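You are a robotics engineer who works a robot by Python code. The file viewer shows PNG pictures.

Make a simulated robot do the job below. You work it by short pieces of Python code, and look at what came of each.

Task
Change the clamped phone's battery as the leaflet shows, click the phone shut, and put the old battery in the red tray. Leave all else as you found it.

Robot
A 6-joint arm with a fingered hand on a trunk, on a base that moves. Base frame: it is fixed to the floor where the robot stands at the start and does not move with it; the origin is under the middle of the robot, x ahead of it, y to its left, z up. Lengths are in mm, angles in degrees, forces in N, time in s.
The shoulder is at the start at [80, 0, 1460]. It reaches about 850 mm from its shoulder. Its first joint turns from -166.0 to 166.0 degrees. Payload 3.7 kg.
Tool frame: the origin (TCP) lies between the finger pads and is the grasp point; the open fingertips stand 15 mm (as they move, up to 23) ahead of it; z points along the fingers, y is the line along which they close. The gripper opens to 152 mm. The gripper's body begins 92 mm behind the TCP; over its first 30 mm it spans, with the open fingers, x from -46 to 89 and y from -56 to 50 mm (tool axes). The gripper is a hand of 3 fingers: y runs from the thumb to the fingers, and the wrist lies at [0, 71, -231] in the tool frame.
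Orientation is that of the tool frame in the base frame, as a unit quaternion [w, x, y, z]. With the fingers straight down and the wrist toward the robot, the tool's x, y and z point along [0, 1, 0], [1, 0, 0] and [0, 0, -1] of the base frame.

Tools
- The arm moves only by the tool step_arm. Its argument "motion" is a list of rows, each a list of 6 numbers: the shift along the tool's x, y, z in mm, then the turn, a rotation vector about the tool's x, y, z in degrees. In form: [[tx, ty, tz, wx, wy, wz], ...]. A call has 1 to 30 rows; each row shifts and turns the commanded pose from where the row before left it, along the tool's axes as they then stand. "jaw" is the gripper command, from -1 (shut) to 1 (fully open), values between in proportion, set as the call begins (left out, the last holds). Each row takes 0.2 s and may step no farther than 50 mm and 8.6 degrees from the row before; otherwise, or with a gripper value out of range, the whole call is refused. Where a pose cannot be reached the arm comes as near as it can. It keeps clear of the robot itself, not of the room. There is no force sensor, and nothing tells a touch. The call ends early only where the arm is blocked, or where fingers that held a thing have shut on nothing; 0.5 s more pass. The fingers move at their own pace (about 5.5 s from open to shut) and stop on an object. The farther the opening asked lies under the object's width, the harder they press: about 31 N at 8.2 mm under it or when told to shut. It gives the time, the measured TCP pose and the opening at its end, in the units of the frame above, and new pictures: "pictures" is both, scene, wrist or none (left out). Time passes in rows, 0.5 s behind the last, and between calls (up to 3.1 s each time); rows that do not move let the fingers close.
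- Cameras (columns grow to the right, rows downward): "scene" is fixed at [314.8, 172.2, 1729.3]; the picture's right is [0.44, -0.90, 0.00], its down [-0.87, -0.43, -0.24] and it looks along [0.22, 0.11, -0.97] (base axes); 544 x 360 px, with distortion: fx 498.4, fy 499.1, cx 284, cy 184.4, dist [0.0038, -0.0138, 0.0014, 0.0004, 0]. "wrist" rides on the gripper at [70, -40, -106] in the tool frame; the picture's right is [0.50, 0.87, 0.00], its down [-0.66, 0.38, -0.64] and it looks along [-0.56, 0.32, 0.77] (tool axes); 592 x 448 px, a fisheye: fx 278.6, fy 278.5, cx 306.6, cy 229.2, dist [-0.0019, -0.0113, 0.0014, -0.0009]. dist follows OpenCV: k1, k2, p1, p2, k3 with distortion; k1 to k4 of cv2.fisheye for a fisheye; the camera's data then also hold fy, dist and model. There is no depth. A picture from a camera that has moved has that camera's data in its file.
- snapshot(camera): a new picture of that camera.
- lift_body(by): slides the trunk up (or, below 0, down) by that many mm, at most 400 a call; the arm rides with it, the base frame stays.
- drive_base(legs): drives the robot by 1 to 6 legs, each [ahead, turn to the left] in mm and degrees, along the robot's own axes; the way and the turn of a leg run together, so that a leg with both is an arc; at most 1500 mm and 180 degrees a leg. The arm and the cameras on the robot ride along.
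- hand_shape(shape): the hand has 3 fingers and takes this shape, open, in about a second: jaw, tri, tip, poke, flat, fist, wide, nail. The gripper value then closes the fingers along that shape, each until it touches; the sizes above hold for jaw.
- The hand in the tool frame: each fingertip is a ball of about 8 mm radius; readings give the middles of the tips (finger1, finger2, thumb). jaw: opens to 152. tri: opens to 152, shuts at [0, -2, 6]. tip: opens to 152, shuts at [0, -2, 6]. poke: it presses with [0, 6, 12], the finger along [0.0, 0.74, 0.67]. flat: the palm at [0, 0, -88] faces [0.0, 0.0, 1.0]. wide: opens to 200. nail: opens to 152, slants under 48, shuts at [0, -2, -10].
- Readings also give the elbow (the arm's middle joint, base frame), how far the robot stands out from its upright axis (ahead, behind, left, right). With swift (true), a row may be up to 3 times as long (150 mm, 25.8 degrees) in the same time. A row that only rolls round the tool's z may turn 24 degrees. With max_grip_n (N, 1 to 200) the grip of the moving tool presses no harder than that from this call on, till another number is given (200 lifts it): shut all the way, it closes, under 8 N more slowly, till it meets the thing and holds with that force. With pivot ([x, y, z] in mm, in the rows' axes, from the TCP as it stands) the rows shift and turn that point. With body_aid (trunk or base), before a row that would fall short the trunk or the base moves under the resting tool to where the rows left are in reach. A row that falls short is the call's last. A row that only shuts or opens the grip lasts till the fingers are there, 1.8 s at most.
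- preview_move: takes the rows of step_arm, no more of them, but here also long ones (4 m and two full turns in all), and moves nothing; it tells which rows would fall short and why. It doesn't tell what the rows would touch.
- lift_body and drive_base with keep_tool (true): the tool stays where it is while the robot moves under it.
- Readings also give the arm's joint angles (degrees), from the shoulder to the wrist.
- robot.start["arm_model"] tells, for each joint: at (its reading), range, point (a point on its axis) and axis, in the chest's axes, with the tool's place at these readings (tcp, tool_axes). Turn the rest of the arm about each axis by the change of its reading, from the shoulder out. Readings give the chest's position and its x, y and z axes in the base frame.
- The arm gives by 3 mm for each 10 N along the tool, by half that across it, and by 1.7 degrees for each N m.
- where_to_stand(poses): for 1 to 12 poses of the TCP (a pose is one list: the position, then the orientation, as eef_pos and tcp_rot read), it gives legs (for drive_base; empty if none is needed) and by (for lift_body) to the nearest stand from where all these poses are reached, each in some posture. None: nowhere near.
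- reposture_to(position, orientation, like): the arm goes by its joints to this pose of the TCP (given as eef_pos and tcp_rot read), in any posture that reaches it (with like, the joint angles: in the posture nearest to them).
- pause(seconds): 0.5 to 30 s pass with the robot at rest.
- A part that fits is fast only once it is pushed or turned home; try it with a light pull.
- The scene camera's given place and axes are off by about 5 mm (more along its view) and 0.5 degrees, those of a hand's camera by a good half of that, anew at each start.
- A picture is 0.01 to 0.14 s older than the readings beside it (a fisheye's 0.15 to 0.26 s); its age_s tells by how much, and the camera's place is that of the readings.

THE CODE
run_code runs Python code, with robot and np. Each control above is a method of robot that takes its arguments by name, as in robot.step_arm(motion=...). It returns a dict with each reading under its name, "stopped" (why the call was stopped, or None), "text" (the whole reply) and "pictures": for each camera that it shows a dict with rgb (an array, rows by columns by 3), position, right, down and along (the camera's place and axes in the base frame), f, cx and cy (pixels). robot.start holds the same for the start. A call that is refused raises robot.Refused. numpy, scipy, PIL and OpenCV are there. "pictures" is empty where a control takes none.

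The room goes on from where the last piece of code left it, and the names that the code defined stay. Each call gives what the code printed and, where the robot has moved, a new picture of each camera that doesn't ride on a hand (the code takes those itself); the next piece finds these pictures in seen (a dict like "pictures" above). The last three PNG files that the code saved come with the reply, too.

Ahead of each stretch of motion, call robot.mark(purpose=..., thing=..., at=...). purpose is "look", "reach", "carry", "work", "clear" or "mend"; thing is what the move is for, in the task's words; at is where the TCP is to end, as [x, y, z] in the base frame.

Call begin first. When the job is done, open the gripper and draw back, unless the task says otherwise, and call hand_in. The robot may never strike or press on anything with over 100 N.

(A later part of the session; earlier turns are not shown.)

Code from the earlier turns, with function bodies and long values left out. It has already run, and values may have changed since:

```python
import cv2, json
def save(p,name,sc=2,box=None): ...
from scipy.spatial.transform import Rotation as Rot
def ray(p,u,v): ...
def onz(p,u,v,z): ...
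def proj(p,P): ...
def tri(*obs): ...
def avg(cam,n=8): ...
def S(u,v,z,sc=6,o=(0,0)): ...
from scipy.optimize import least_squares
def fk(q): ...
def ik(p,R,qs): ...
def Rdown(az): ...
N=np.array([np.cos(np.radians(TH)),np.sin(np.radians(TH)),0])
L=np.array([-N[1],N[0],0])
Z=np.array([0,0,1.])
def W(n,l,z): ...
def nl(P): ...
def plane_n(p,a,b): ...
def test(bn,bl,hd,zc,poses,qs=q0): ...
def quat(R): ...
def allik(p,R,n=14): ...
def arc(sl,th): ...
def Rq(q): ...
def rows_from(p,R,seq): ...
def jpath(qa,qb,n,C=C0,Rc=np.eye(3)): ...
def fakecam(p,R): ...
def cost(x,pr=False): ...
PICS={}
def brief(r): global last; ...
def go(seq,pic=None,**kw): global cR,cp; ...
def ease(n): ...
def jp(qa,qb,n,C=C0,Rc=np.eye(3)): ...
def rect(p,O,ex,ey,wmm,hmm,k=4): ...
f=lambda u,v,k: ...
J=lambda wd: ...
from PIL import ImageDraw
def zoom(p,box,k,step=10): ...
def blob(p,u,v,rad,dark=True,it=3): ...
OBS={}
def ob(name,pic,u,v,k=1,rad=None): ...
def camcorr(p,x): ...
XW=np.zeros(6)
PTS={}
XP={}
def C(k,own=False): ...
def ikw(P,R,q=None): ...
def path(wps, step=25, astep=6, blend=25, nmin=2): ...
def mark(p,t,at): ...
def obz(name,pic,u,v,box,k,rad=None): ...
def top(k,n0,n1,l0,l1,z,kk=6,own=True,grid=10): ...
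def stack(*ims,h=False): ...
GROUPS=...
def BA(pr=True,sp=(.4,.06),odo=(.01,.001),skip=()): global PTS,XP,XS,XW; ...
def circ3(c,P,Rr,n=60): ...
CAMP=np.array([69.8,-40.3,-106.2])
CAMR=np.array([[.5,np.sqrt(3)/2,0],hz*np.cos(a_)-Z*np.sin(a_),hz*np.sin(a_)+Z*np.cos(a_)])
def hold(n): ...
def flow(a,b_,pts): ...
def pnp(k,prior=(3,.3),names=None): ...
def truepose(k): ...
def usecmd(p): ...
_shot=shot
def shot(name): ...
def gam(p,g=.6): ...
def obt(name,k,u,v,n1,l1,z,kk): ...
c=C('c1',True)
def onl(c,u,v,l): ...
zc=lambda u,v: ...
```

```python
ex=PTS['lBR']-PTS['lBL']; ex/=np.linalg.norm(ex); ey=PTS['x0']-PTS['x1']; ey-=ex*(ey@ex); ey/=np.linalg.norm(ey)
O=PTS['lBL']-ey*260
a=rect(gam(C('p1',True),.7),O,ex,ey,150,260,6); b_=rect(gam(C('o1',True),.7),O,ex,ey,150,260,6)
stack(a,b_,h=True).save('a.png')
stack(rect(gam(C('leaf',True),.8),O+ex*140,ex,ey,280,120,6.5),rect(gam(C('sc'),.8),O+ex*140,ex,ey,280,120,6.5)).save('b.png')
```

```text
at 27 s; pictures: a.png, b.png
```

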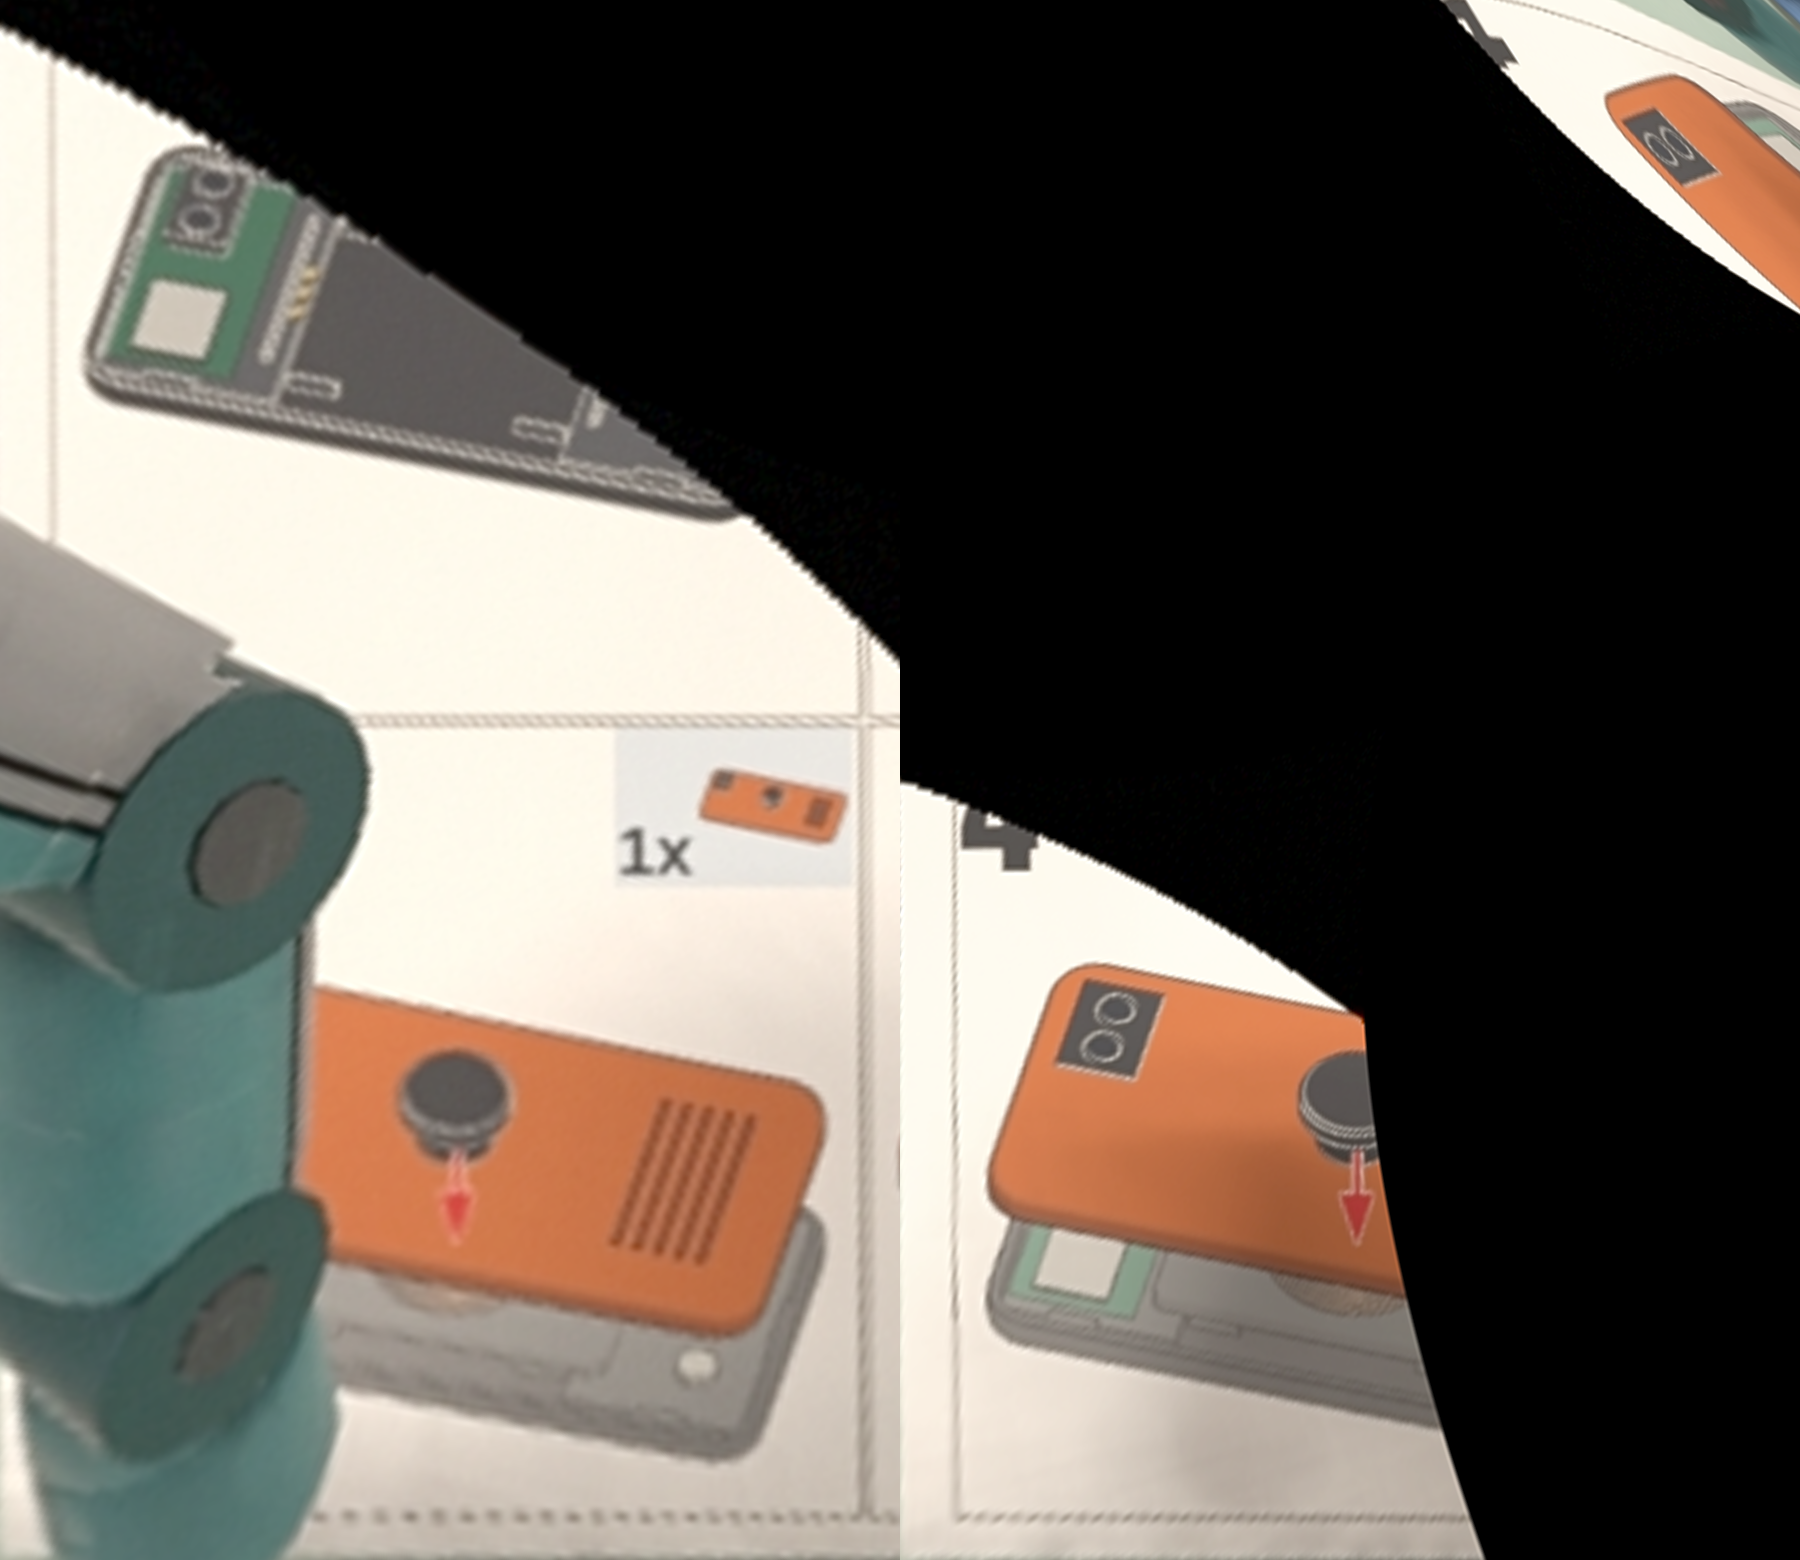

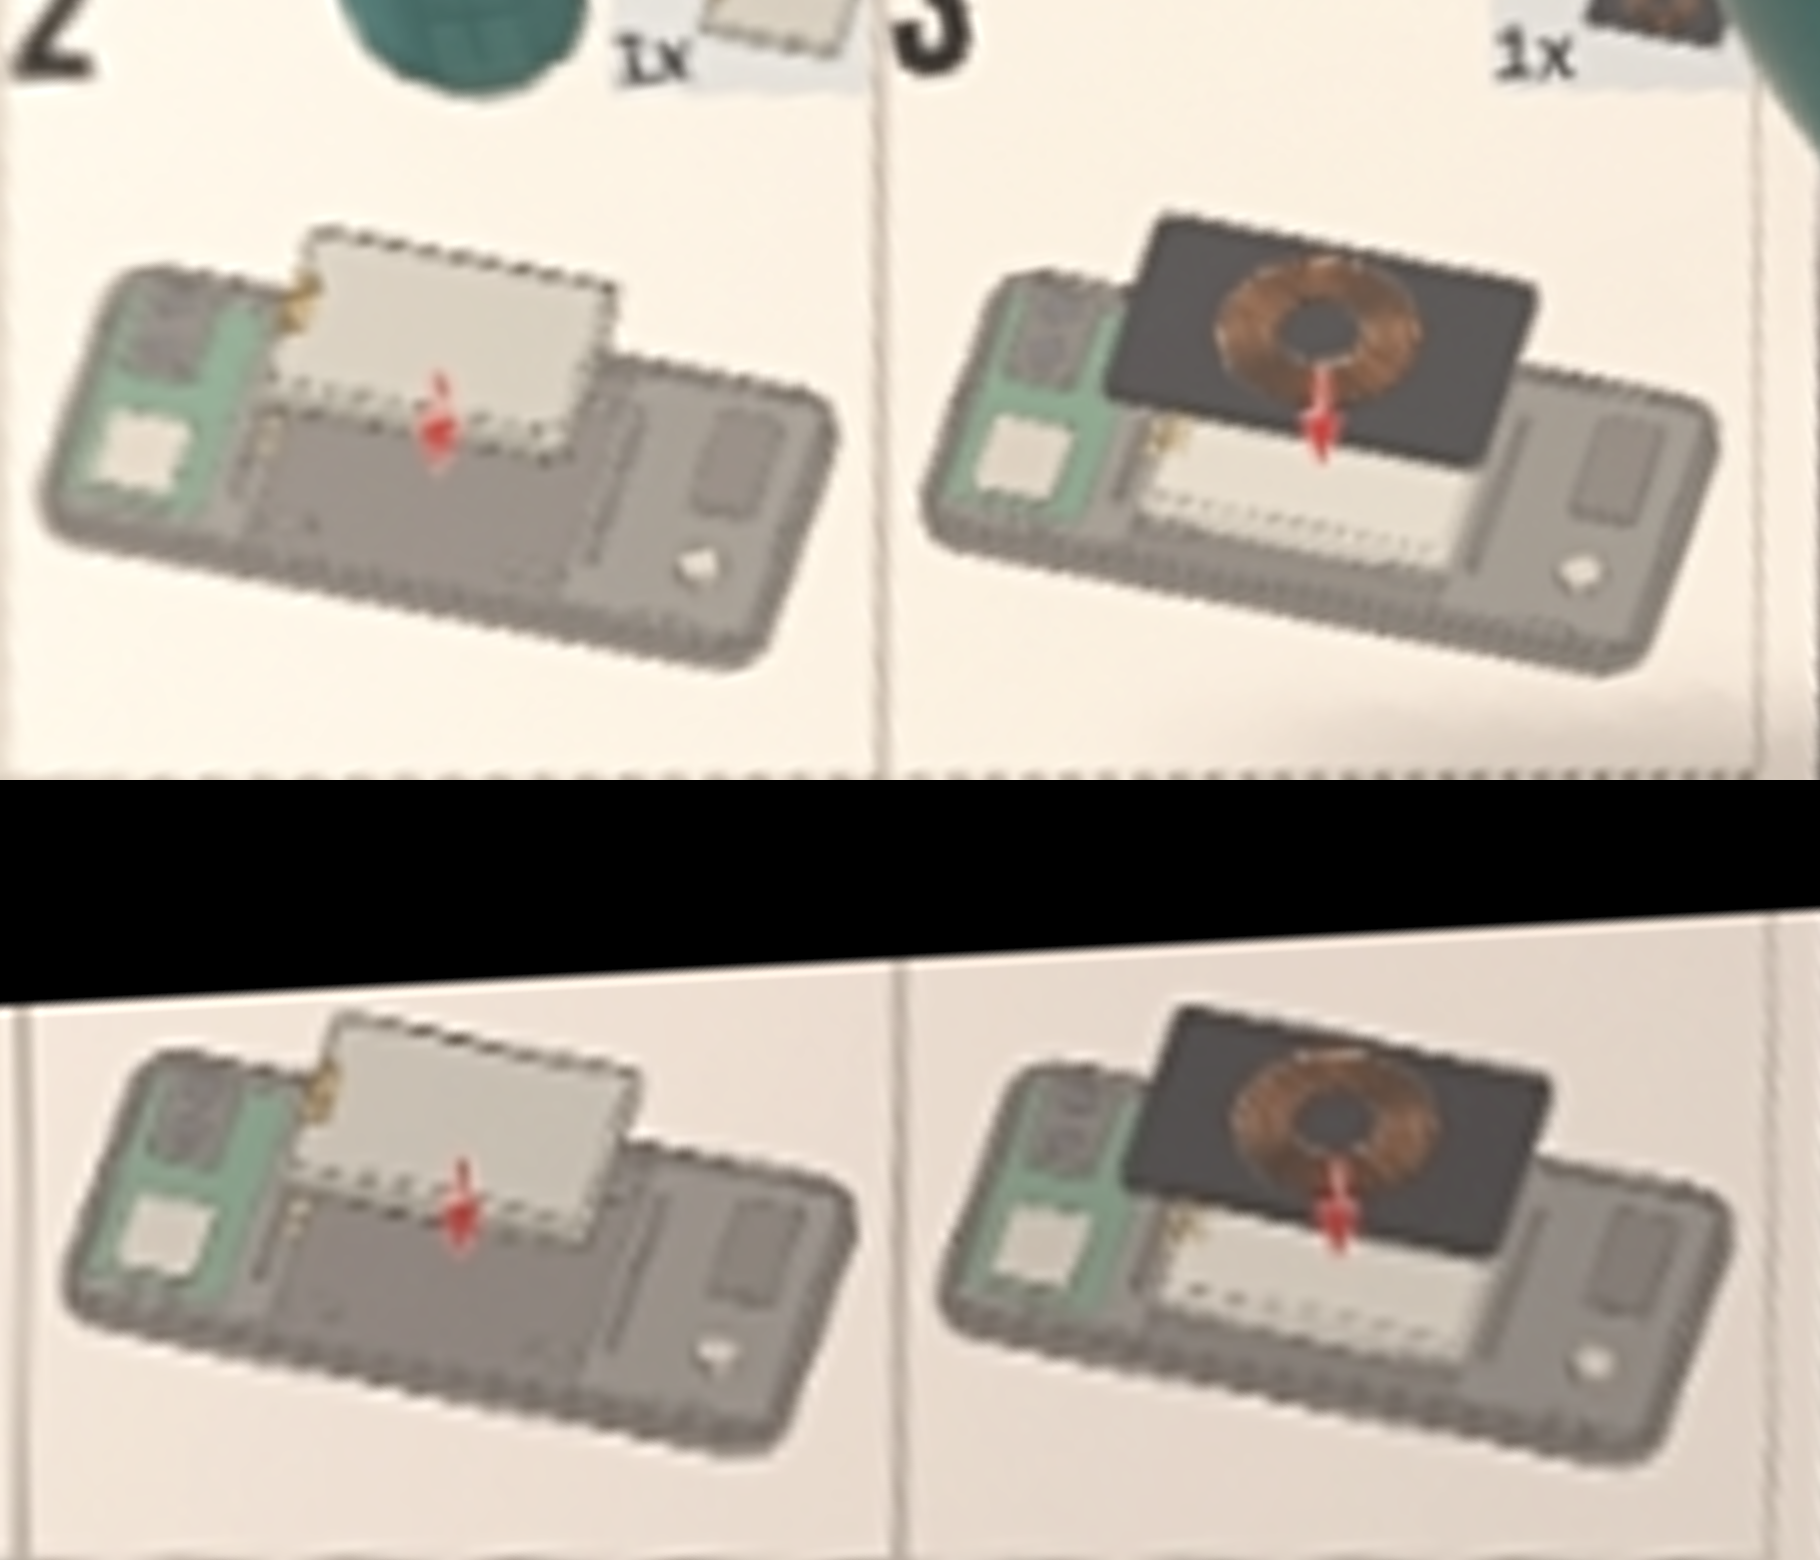

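```python
RP=Rdown(204.2)
CG=W(603.3,187.3,896.5)
mark('reach','coil plate in the phone',CG)
go(path([(CG+16*Z,RP),(CG,RP)],step=7),'o2',jaw=J(85))
def track(k,ref,names,win=9,srch=5,minc=.75,pr=False):
    # find landmarks in picture k by matching top-view patches from picture ref
    out={}
    for n_ in names:
        P=PTS[n_]; kk=4
        uv=proj(C(k,True),P)
        if not(8<uv[0]<584 and 8<uv[1]<440): continue
        def patch(c,h): return cv2.cvtColor(rect(c,P+h*N+h*L,-L,-N,2*h,2*h,kk),cv2.COLOR_RGB2GRAY)
        m=cv2.matchTemplate(patch(C(k,True),win+srch),patch(C(ref,True),win),cv2.TM_CCOEFF_NORMED)
        y,x=np.unravel_index(m.argmax(),m.shape); out[n_]=round(float(m.max()),2)
        if m.max()<minc or min(x,y)==0 or max(x,y)==m.shape[0]-1: OBS[n_].pop(k,None); continue
        dx=(m[y,x-1]-m[y,x+1])/(2*(m[y,x-1]-2*m[y,x]+m[y,x+1])); dy=(m[y-1,x]-m[y+1,x])/(2*(m[y-1,x]-2*m[y,x]+m[y+1,x]))
        OBS[n_][k]=tuple(proj(C(k,True),P-L*((x+dx)/kk-srch)-N*((y+dy)/kk-srch)))
    if pr: print(out)
LM=['sFR','sFL','sNR','sNL','cFRa','cFRb','cFLa','cNRa','mot','bFR','lBL']
track('o2','o1',LM+['coil'],win=7,pr=True); pnp('o2',(1,.2))
zoom(PICS['o2'],(130,0,510,350),4,20).save('a.png')
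```

```text
t 29.0 nl [604.54 187.52 898.3 ] err [1.24 0.22 1.8 ] [-0.03 -0.16 -0.12] grip 84.1 tips [[44.2, 24.8, 6.3], [-42.4, 24.6, 6.5], [0.1, -50.6, 5.7]] q [-0.9, -13.1, 0.0, 112.7, -23.2, -66.4, -143.1] chest [248.3, 133.8, 1461.0]  
   pic o2 tcp [603.1  188.92 897.79] err [-0.2   1.62  1.29] [-0.02 -0.27 -0.14]
{'sFR': 0.95, 'sFL': 0.82, 'sNR': 0.53, 'sNL': 0.26, 'cFRa': 0.95, 'cFRb': 0.96, 'cFLa': 0.63, 'cNRa': 0.94, 'mot': 0.88, 'bFR': 0.99, 'lBL': 0.59, 'coil': 0.83}
o2 res {'sFR': 0.0, 'sFL': 0.3, 'cNRa': 0.4, 'cFRa': 0.6, 'cFRb': 0.1, 'bFR': 0.1, 'coil': 0.2, 'mot': 0.4}
  vision tcp [604.7  188.14 898.98] - cmd [1.4  0.84 2.48] [-0.17  0.08 -0.32] - reading [ 1.6  -0.77  1.19]
at 29 s; pictures: scene, a.png
```

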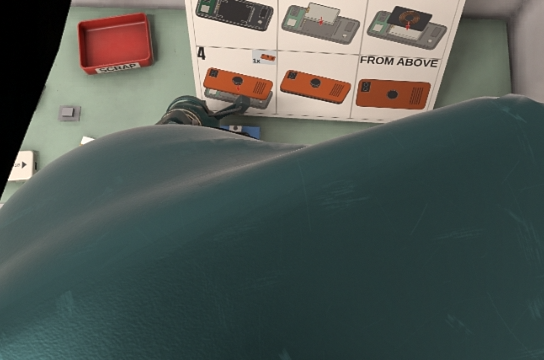

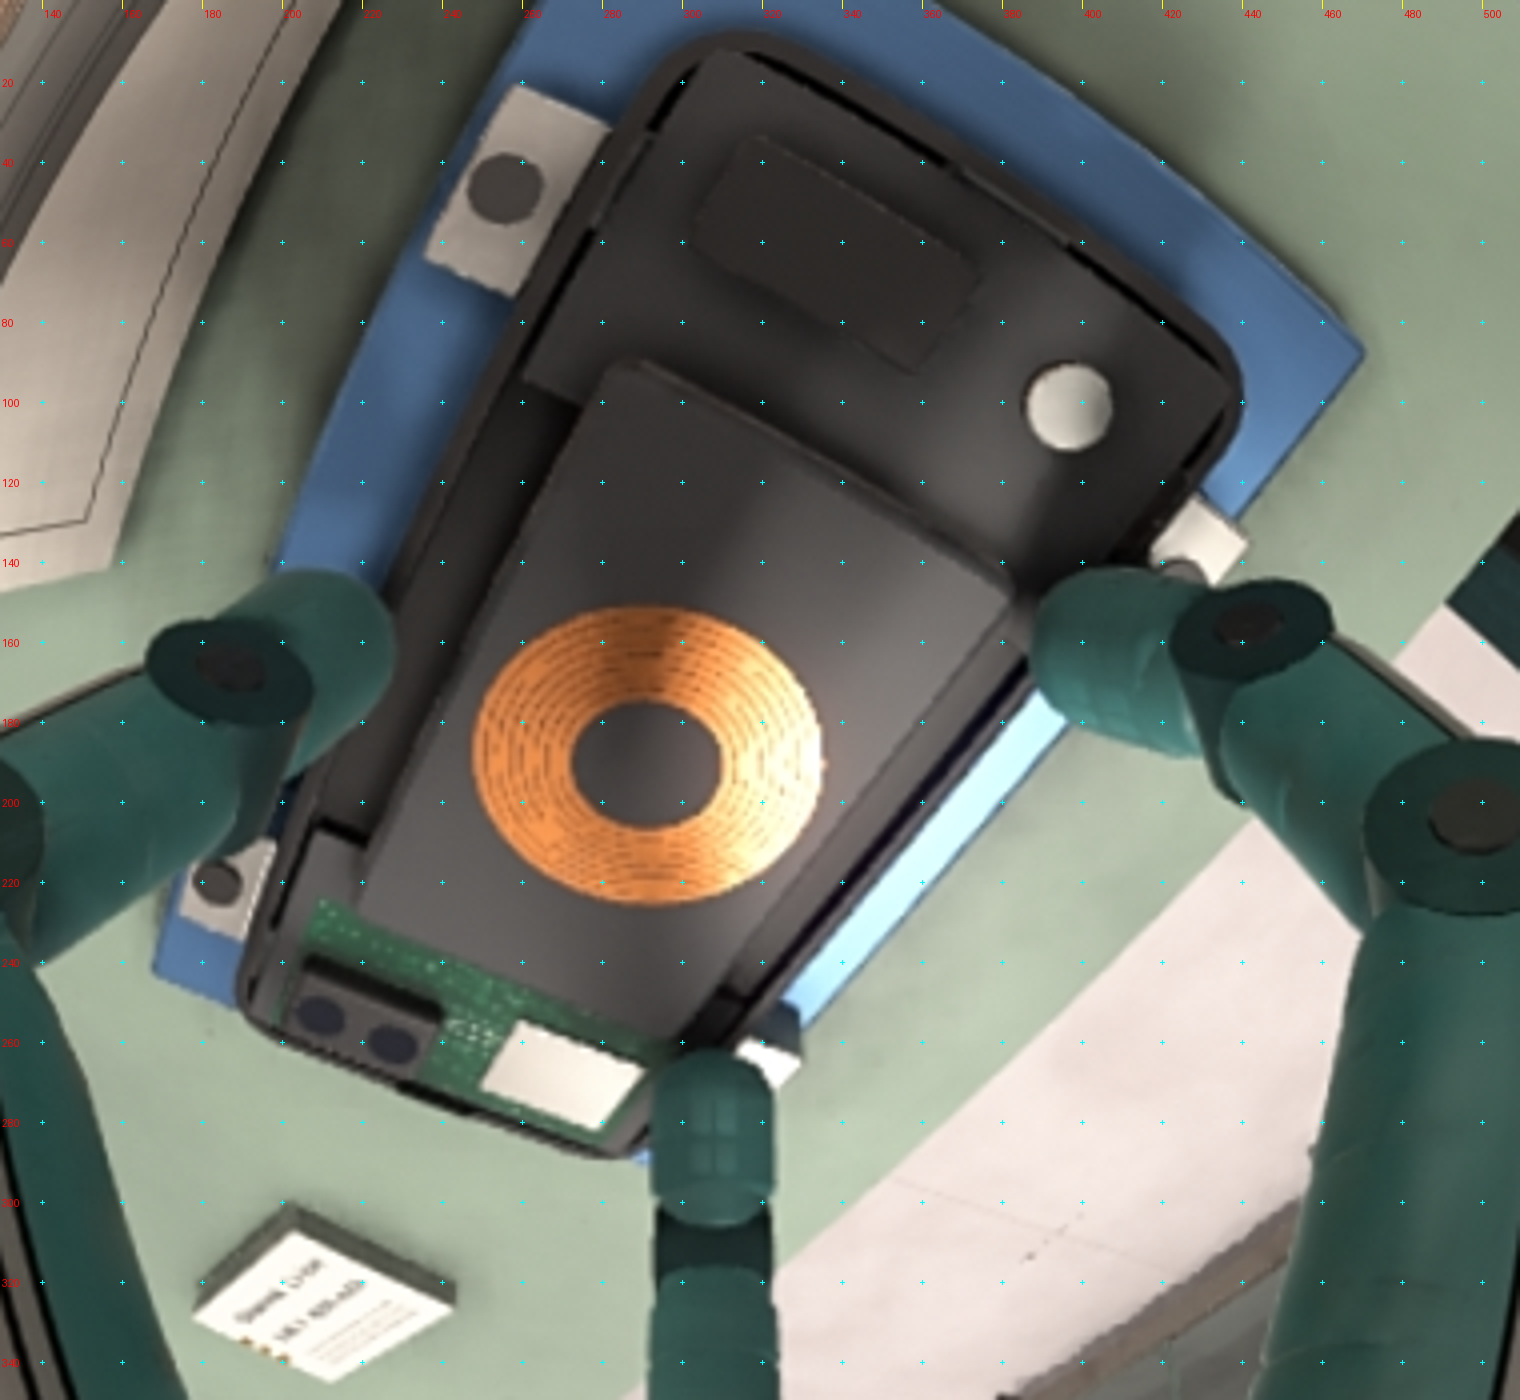

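```python
for n_,a,b_ in [('cm1',(376,1122),(321,1016)),('cm2',(450,1154),(393,1045)),('shA',(583,1123),(520,1019)),('shB',(716,1183),(645,1069)),('shC',(664,1258),(598,1133)),('shD',(536,1204),(479,1085)),('recFR',(615,462),(524,375)),('deckFL',(382,921),(316,830))]:
    obz(n_,'o1',*a,(160,0),5); obz(n_,'o2',*b_,(130,0),4)
for n_,b_ in dict(sFL=(217,884),bNR=(455,1307),bFL=(193,1315),bNL=(331,1384),lBL=(110,566),cFLa=(276,853)).items():
    if n_!='cFLa': obz(n_,'o2',*b_,(130,0),4)
GROUPS+= [['cm1','cm2'],['shA','shB','shC','shD'],['recFR','deckFL','deckNL']]
key=['coil','mot','recFR','sNR','sFL','bFR','m1','knob','g1N']
BA(key,sp=(.8,.15),odo=(2,.2))
for k in ('p1','p2','p3','c1','o1','o2'): pnp(k,(.8,.15))
PICS['o2']['rgb']=avg('wrist',10)['rgb']
def tipdraw(k,box,kk,g=.7,tips=None):
    p=PICS[k]; im=zoom(gam(p,g),box,kk,1000); d=ImageDraw.Draw(im); t,R=truepose(k); c=C(k,True)
    for tp in (p['tips'] if tips is None else tips):
        for x,y in (circ3(c,t+R@tp,8)-box[:2]+.5)*kk: d.ellipse([x-1,y-1,x+1,y+1],fill='yellow')
    return im
tipdraw('o2',(180,70,450,300),6).save('a.png')
```

```text
cost 71.8 XW [-0.59  0.53  3.23  0.21 -0.02  0.11] sd [0.39 1.56 1.76 0.12 0.12 0.12] XS [ 1.94  2.22  2.05 -0.4  -0.5  -0.4 ] odo [-0.19  0.86 -0.3 ]
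sNR [569.03 133.85 880.23] {'p1': 0.1, 'sc': 0.6, 'leaf': 0.1, 'p2': 0.4, 'p3': 0.1, 'c1': 0.1, 'o1': 0.3}
sFL [659.48 238.94 880.25] {'p1': 0.2, 'sc': 0.1, 'p2': 0.3, 'p3': 0.4, 'o1': 0.1, 'o2': 0.6}
knob [613.82 185.86 905.21] {'p1': 0.7, 'sc': 0.4, 'p2': 0.2, 'p3': 0.4}
m1 [ 642.39 -160.71  859.2 ] {'w0': 0.2, 'leaf': 0.4, 'sc': 0.3, 'c1': 0.2}
g1N [591.09 121.84 889.7 ] {'p2': 0.2, 'p1': 0.3, 'p3': 0.1}
bFR [623.   346.32 866.38] {'p2': 0.3, 'sc': 0.2, 'p1': 0.4, 'p3': 0.2, 'o1': 0.5, 'o2': 0.3}
coil [614.06 186.93 886.47] {'o1': 0.1, 'c1': 0.1, 'o2': 0.0}
mot [596.   123.79 883.41] {'o1': 0.4, 'c1': 0.1, 'o2': 0.3}
recFR [648.53 152.18 880.34] {'o1': 0.3, 'o2': 0.3}
p1 res {'sFR': 0.1, 'sNR': 0.1, 'sFL': 0.2, 'sNL': 0.1, 'lens1': 0.1, 'lens2': 0.1, 'knob': 0.7, 'lBL': 0.2, 'x1': 0.3, 'x0': 0.2, 'g1N': 0.3, 'g1F': 0.2, 'g5N': 0.1, 'g5F': 0.0, 'cNRa': 0.6, 'cNRb': 0.5, 'cFRa': 0.2, 'cFRb': 0.0, 'cNLb': 0.6, 'cFLa': 0.2, 'camA': 0.3, 'camB': 0.2, 'bFR': 0.4, 'bFL': 0.2}
  vision tcp [ 596.31  139.75 1014.2 ] - cmd [ 0.5  1.1 -0.6] [-0.09 -0.02 -0.03] - reading [ 0.5  1.1 -0.6]
p2 res {'sFR': 0.2, 'sNR': 0.4, 'sFL': 0.3, 'sNL': 0.5, 'lens2': 0.2, 'knob': 0.2, 'g1N': 0.2, 'g1F': 0.1, 'g5N': 0.3, 'g5F': 0.3, 'cNRa': 0.5, 'cNRb': 0.2, 'cFRa': 0.3, 'cFRb': 0.2, 'cNLb': 0.2, 'cFLa': 0.2, 'camA': 0.2, 'camB': 0.2, 'bFR': 0.3, 'bNR': 0.3, 'bNL': 0.4, 'bFL': 0.6}
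  vision tcp [613.12 186.03 937.75] - cmd [-0.88  0.03 -0.25] [0.01 0.01 0.39] - reading [ 0.01  0.9  -1.55]
p3 res {'sFR': 0.4, 'sNR': 0.1, 'sFL': 0.4, 'sNL': 0.2, 'lens2': 0.1, 'knob': 0.4, 'g1N': 0.1, 'g1F': 0.1, 'g5N': 0.2, 'g5F': 0.3, 'cNRa': 0.2, 'cNRb': 0.2, 'cFRa': 0.2, 'cFRb': 0.2, 'cNLb': 0.6, 'cFLa': 0.4, 'camA': 0.3, 'camB': 0.1, 'bFR': 0.2, 'bNR': 0.2}
  vision tcp [613.86 187.11 904.77] - cmd [-0.37  0.08 -0.03] [ 0.08 -0.01  0.12] - reading [-0.61 -0.59 -3.03]
c1 res {'sFR': 0.1, 'sNR': 0.1, 'sNL': 0.5, 'lBR': 0.5, 'm1': 0.2, 'm2': 0.4, 'coil': 0.1, 'mot': 0.1, 'coNR': 0.5, 'coFR': 0.0, 'deckNL': 0.1}
  vision tcp [ 589.64 -135.51  885.14] - cmd [-0.36 -0.51  0.14] [-0.1  -0.03  0.14] - reading [-0.58 -1.51  0.98]
o1 res {'sFR': 0.4, 'sNR': 0.3, 'sFL': 0.1, 'sNL': 0.5, 'lBL': 0.2, 'cNRa': 0.4, 'cNRb': 0.3, 'cFRa': 0.5, 'cFRb': 0.3, 'cNLb': 0.4, 'cFLa': 0.5, 'bFR': 0.5, 'bNR': 0.7, 'bFL': 0.7, 'coil': 0.1, 'mot': 0.4, 'coNR': 0.2, 'coFR': 0.0, 'deckNL': 0.1, 'cm1': 0.0, 'cm2': 0.1, 'shA': 0.5, 'shB': 0.1, 'shC': 0.2, 'shD': 0.2, 'recFR': 0.3, 'deckFL': 0.1}
  vision tcp [613.98 184.73 937.18] - cmd [-0.02 -1.27 -0.82] [-0.19  0.04 -0.2 ] - reading [ 0.68 -4.74 -0.69]
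o2 res {'sFR': 0.0, 'sFL': 0.6, 'lBL': 0.2, 'cNRa': 0.6, 'cFRa': 0.4, 'cFRb': 0.1, 'bFR': 0.3, 'bNR': 0.2, 'bNL': 0.4, 'bFL': 0.6, 'coil': 0.0, 'mot': 0.3, 'cm1': 0.0, 'cm2': 0.1, 'shA': 0.4, 'shB': 0.1, 'shC': 0.2, 'shD': 0.2, 'recFR': 0.3, 'deckFL': 0.1}
  vision tcp [604.2  187.89 898.48] - cmd [0.9  0.59 1.98] [-0.04  0.09 -0.2 ] - reading [ 1.1  -1.02  0.69]
at 29 s; pictures: a.png
```

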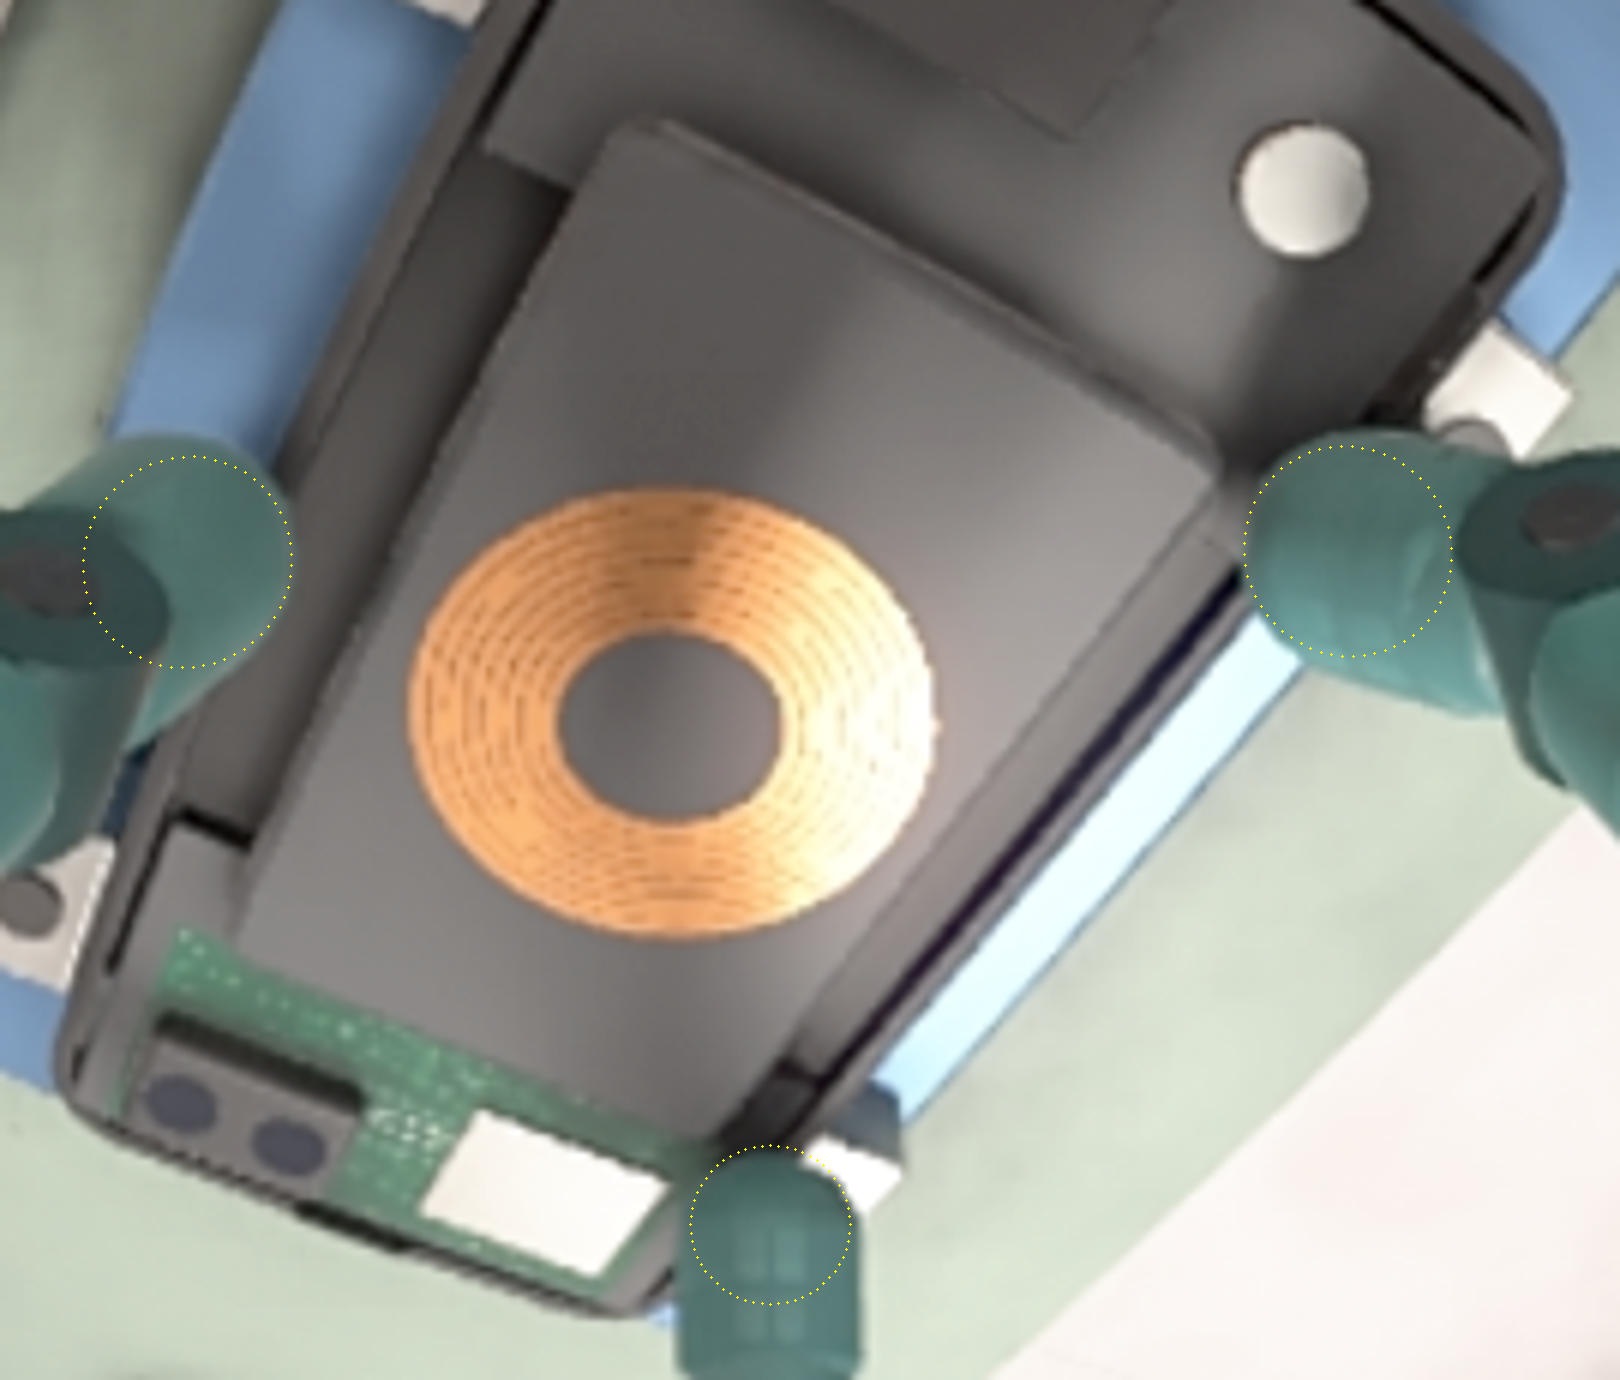

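```python
LM=['sFR','sFL','sNR','sNL','cFRa','cFRb','cNRa','mot','bFR','bNR','bFL','cm1','cm2','shA','shD','recFR','deckFL']
def loc(k,ref,names=None,extra=(),minc=.8):
    XP[k]=np.zeros(6); ns=[n for n in (names or LM)+list(extra) if n in PTS]
    track(k,ref,ns,win=6,srch=7,minc=minc)
    import io,contextlib
    with contextlib.redirect_stdout(io.StringIO()): pnp(k,(2,.3))
    track(k,ref,ns,win=6,srch=2,minc=minc); return pnp(k,(1.5,.25))
CG=W(602.6,186.6,893)
go(path([(CG,RP)],step=2),'o3'); loc('o3','o2',extra=['coil'])
tipdraw('o3',(180,70,450,300),5).save('a.png')
```

```text
t 29.7 nl [604.59 187.39 898.2 ] err [1.99 0.79 5.2 ] [ 0.16 -0.03 -0.28] grip 84.1 tips [[44.2, 24.8, 6.3], [-42.4, 24.6, 6.5], [0.1, -50.6, 5.7]] q [-0.6, -13.0, 0.0, 112.6, -22.8, -66.3, -143.3] chest [248.4, 134.1, 1458.1]  
   pic o3 tcp [604.95 188.79 897.77] err [2.35 2.19 4.77] [ 0.18 -0.07 -0.18]
o3 res {'sFR': 0.1, 'sNR': 0.4, 'sFL': 0.0, 'sNL': 0.5, 'cNRa': 0.5, 'cFRa': 0.1, 'cFRb': 0.1, 'bFR': 0.1, 'bNR': 0.1, 'bFL': 0.1, 'coil': 1.2, 'mot': 0.3, 'cm1': 0.1, 'cm2': 0.1, 'shA': 0.1, 'shD': 0.2, 'recFR': 0.1, 'deckFL': 0.2}
  vision tcp [604.43 188.18 896.91] - cmd [1.83 1.58 3.91] [ 0.19  0.25 -0.13] - reading [-0.52 -0.61 -0.86]
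at 30 s; pictures: scene, a.png
```

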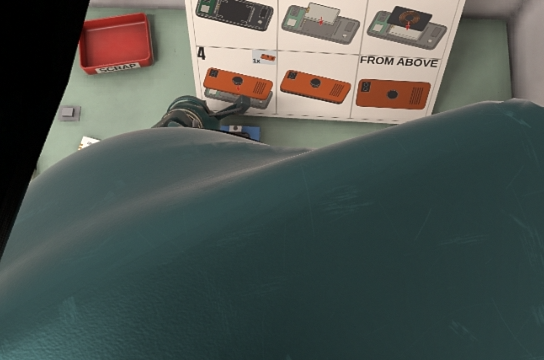

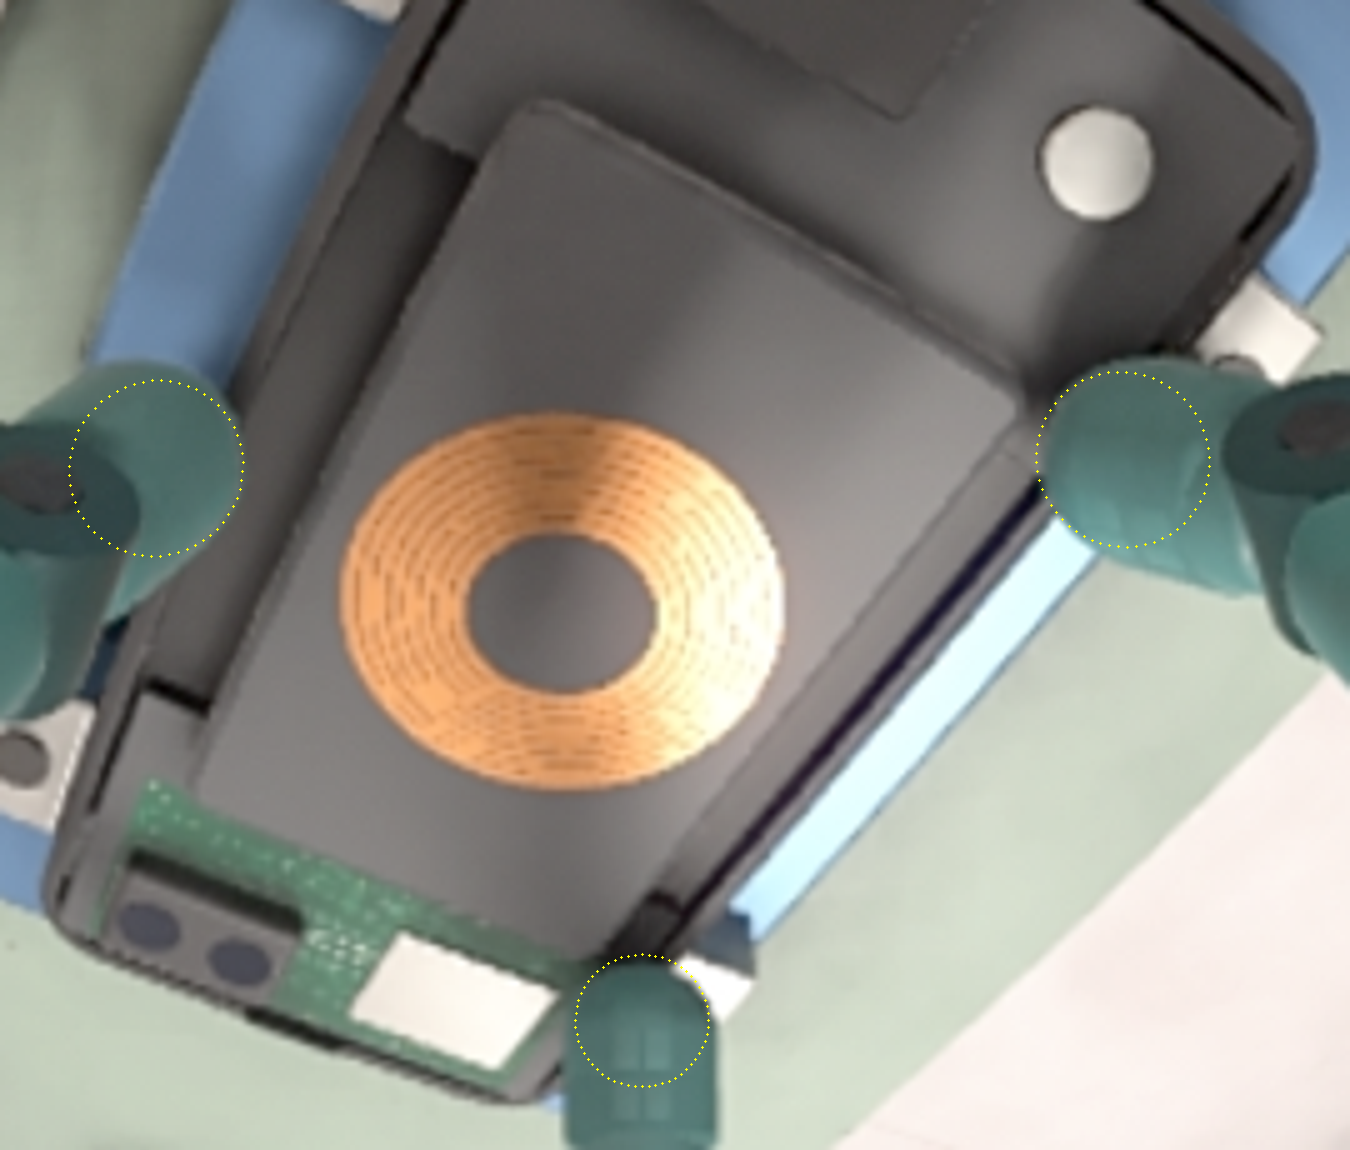

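```python
CG=W(602.8,186.8,896)
go(path([(CG,RP)],step=3)+hold(3),'o4',jaw=J(66)); loc('o4','o2',extra=[])
tipdraw('o4',(180,70,450,300),5).save('a.png')
```

```text
t 31.2 nl [603.89 188.03 898.1 ] err [1.29 1.43 5.1 ] [ 0.    0.   -0.28] grip 73.6 tips [[41.8, 24.0, 5.7], [-41.4, 24.9, 6.4], [-0.2, -42.8, 6.9]] q [-0.6, -12.9, 0.0, 112.6, -22.7, -66.6, -143.5] chest [248.0, 132.5, 1459.3]  
   pic o4 tcp [602.62 188.49 897.74] err [0.02 1.89 4.74] [ 0.1   0.03 -0.19]
o4 res {'sFR': 0.0, 'sNR': 0.0, 'cNRa': 0.1, 'cFRa': 0.1, 'cFRb': 0.2, 'bFR': 0.1, 'bNR': 0.3, 'mot': 0.2, 'cm1': 0.1, 'cm2': 0.1, 'shA': 0.2, 'shD': 0.1, 'recFR': 0.1}
  vision tcp [603.58 188.13 897.1 ] - cmd [0.98 1.53 4.1 ] [ 0.15  0.09 -0.16] - reading [ 0.96 -0.36 -0.64]
at 31 s; pictures: scene, a.png
```

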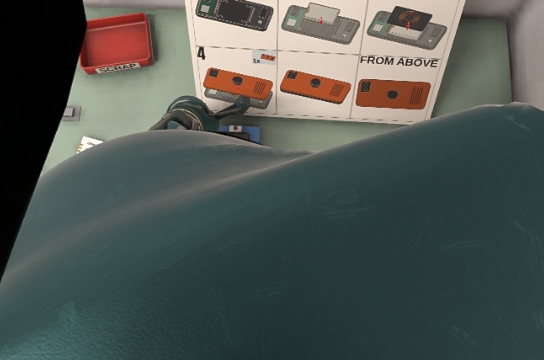

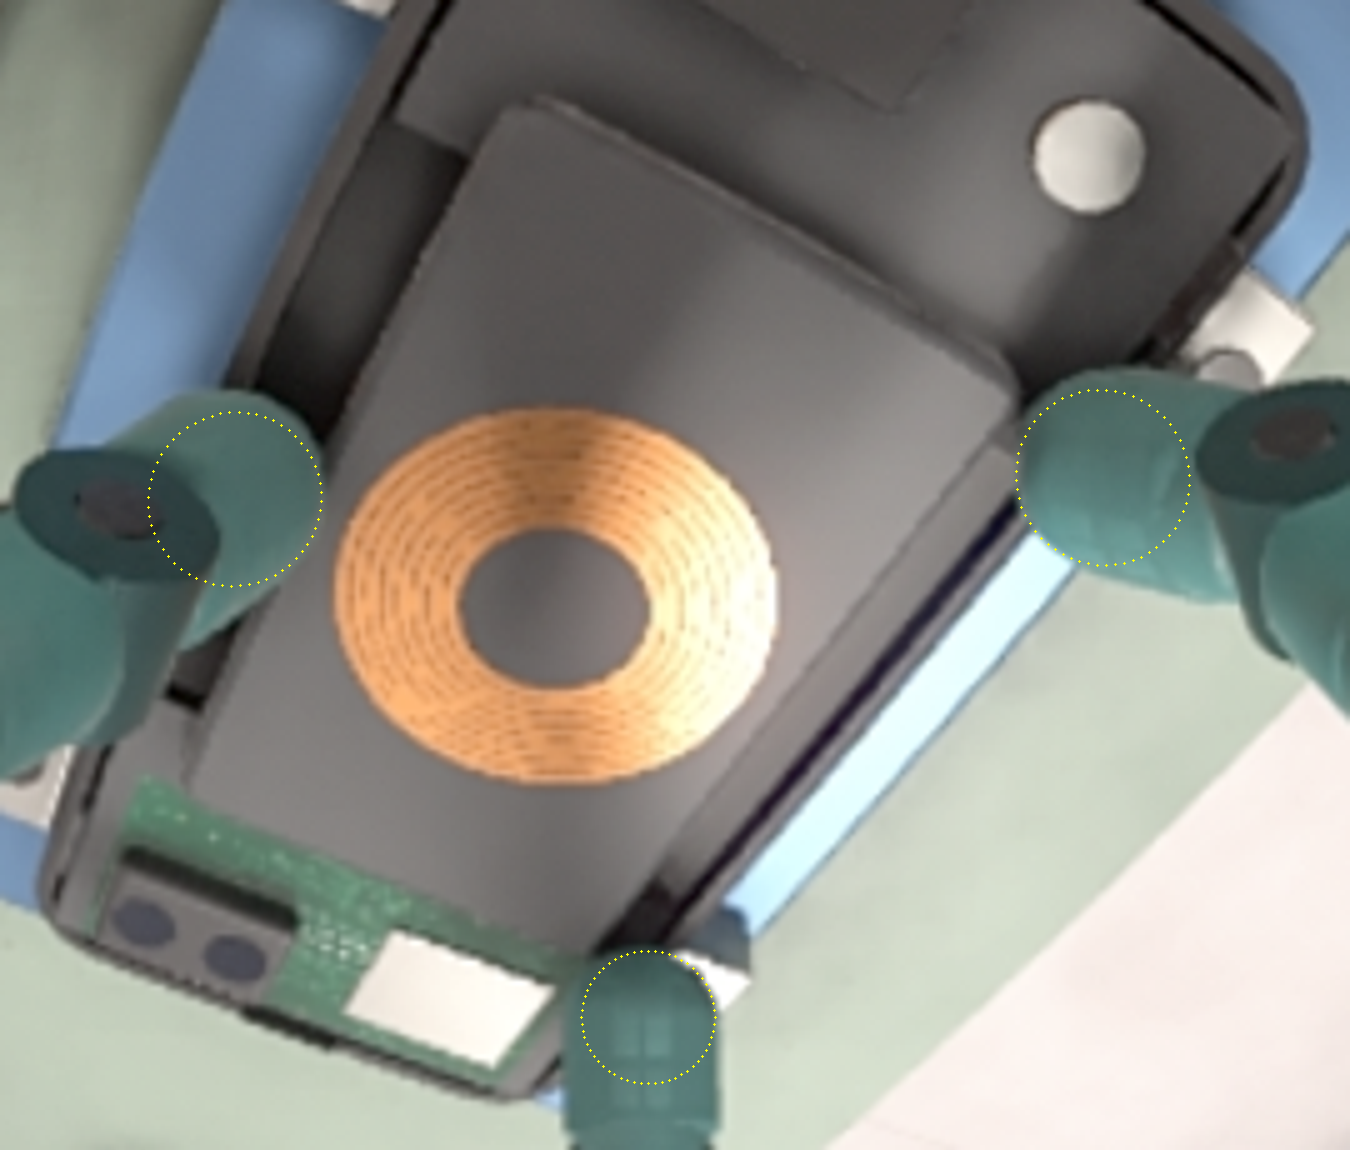

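```python
def wait(seq,n): return seq+[seq[-1]]*n
CG=W(602.8,186.6,897)
go(wait(path([(CG,RP)],step=3),2),'o5'); loc('o5','o2',extra=[])
tipdraw('o5',(180,70,450,300),5).save('a.png')
```

```text
t 32.5 nl [603.79 188.3  899.  ] err [0.99 1.7  2.  ] [ 0.02 -0.67 -0.02] grip 63.9 tips [[36.3, 21.5, 5.9], [-35.5, 21.1, 5.2], [0.4, -35.3, 5.0]] q [-1.0, -13.4, 0.0, 113.1, -23.4, -66.1, -143.1] chest [248.7, 134.2, 1460.3]  
   pic o5 tcp [602.87 188.04 898.11] err [0.07 1.44 1.11] [ 0.   -0.71  0.08]
o5 res {'sFR': 0.1, 'cNRa': 0.4, 'cFRa': 0.2, 'cFRb': 0.2, 'bFR': 0.2, 'bNR': 0.1, 'bFL': 0.5, 'mot': 0.6, 'cm1': 0.2, 'cm2': 0.1, 'shA': 0.4, 'shD': 0.1, 'recFR': 0.1}
  vision tcp [602.82 187.65 898.14] - cmd [0.02 1.05 1.14] [ 0.03 -0.13  0.11] - reading [-0.05 -0.39  0.03]
at 32 s; pictures: scene, a.png
```

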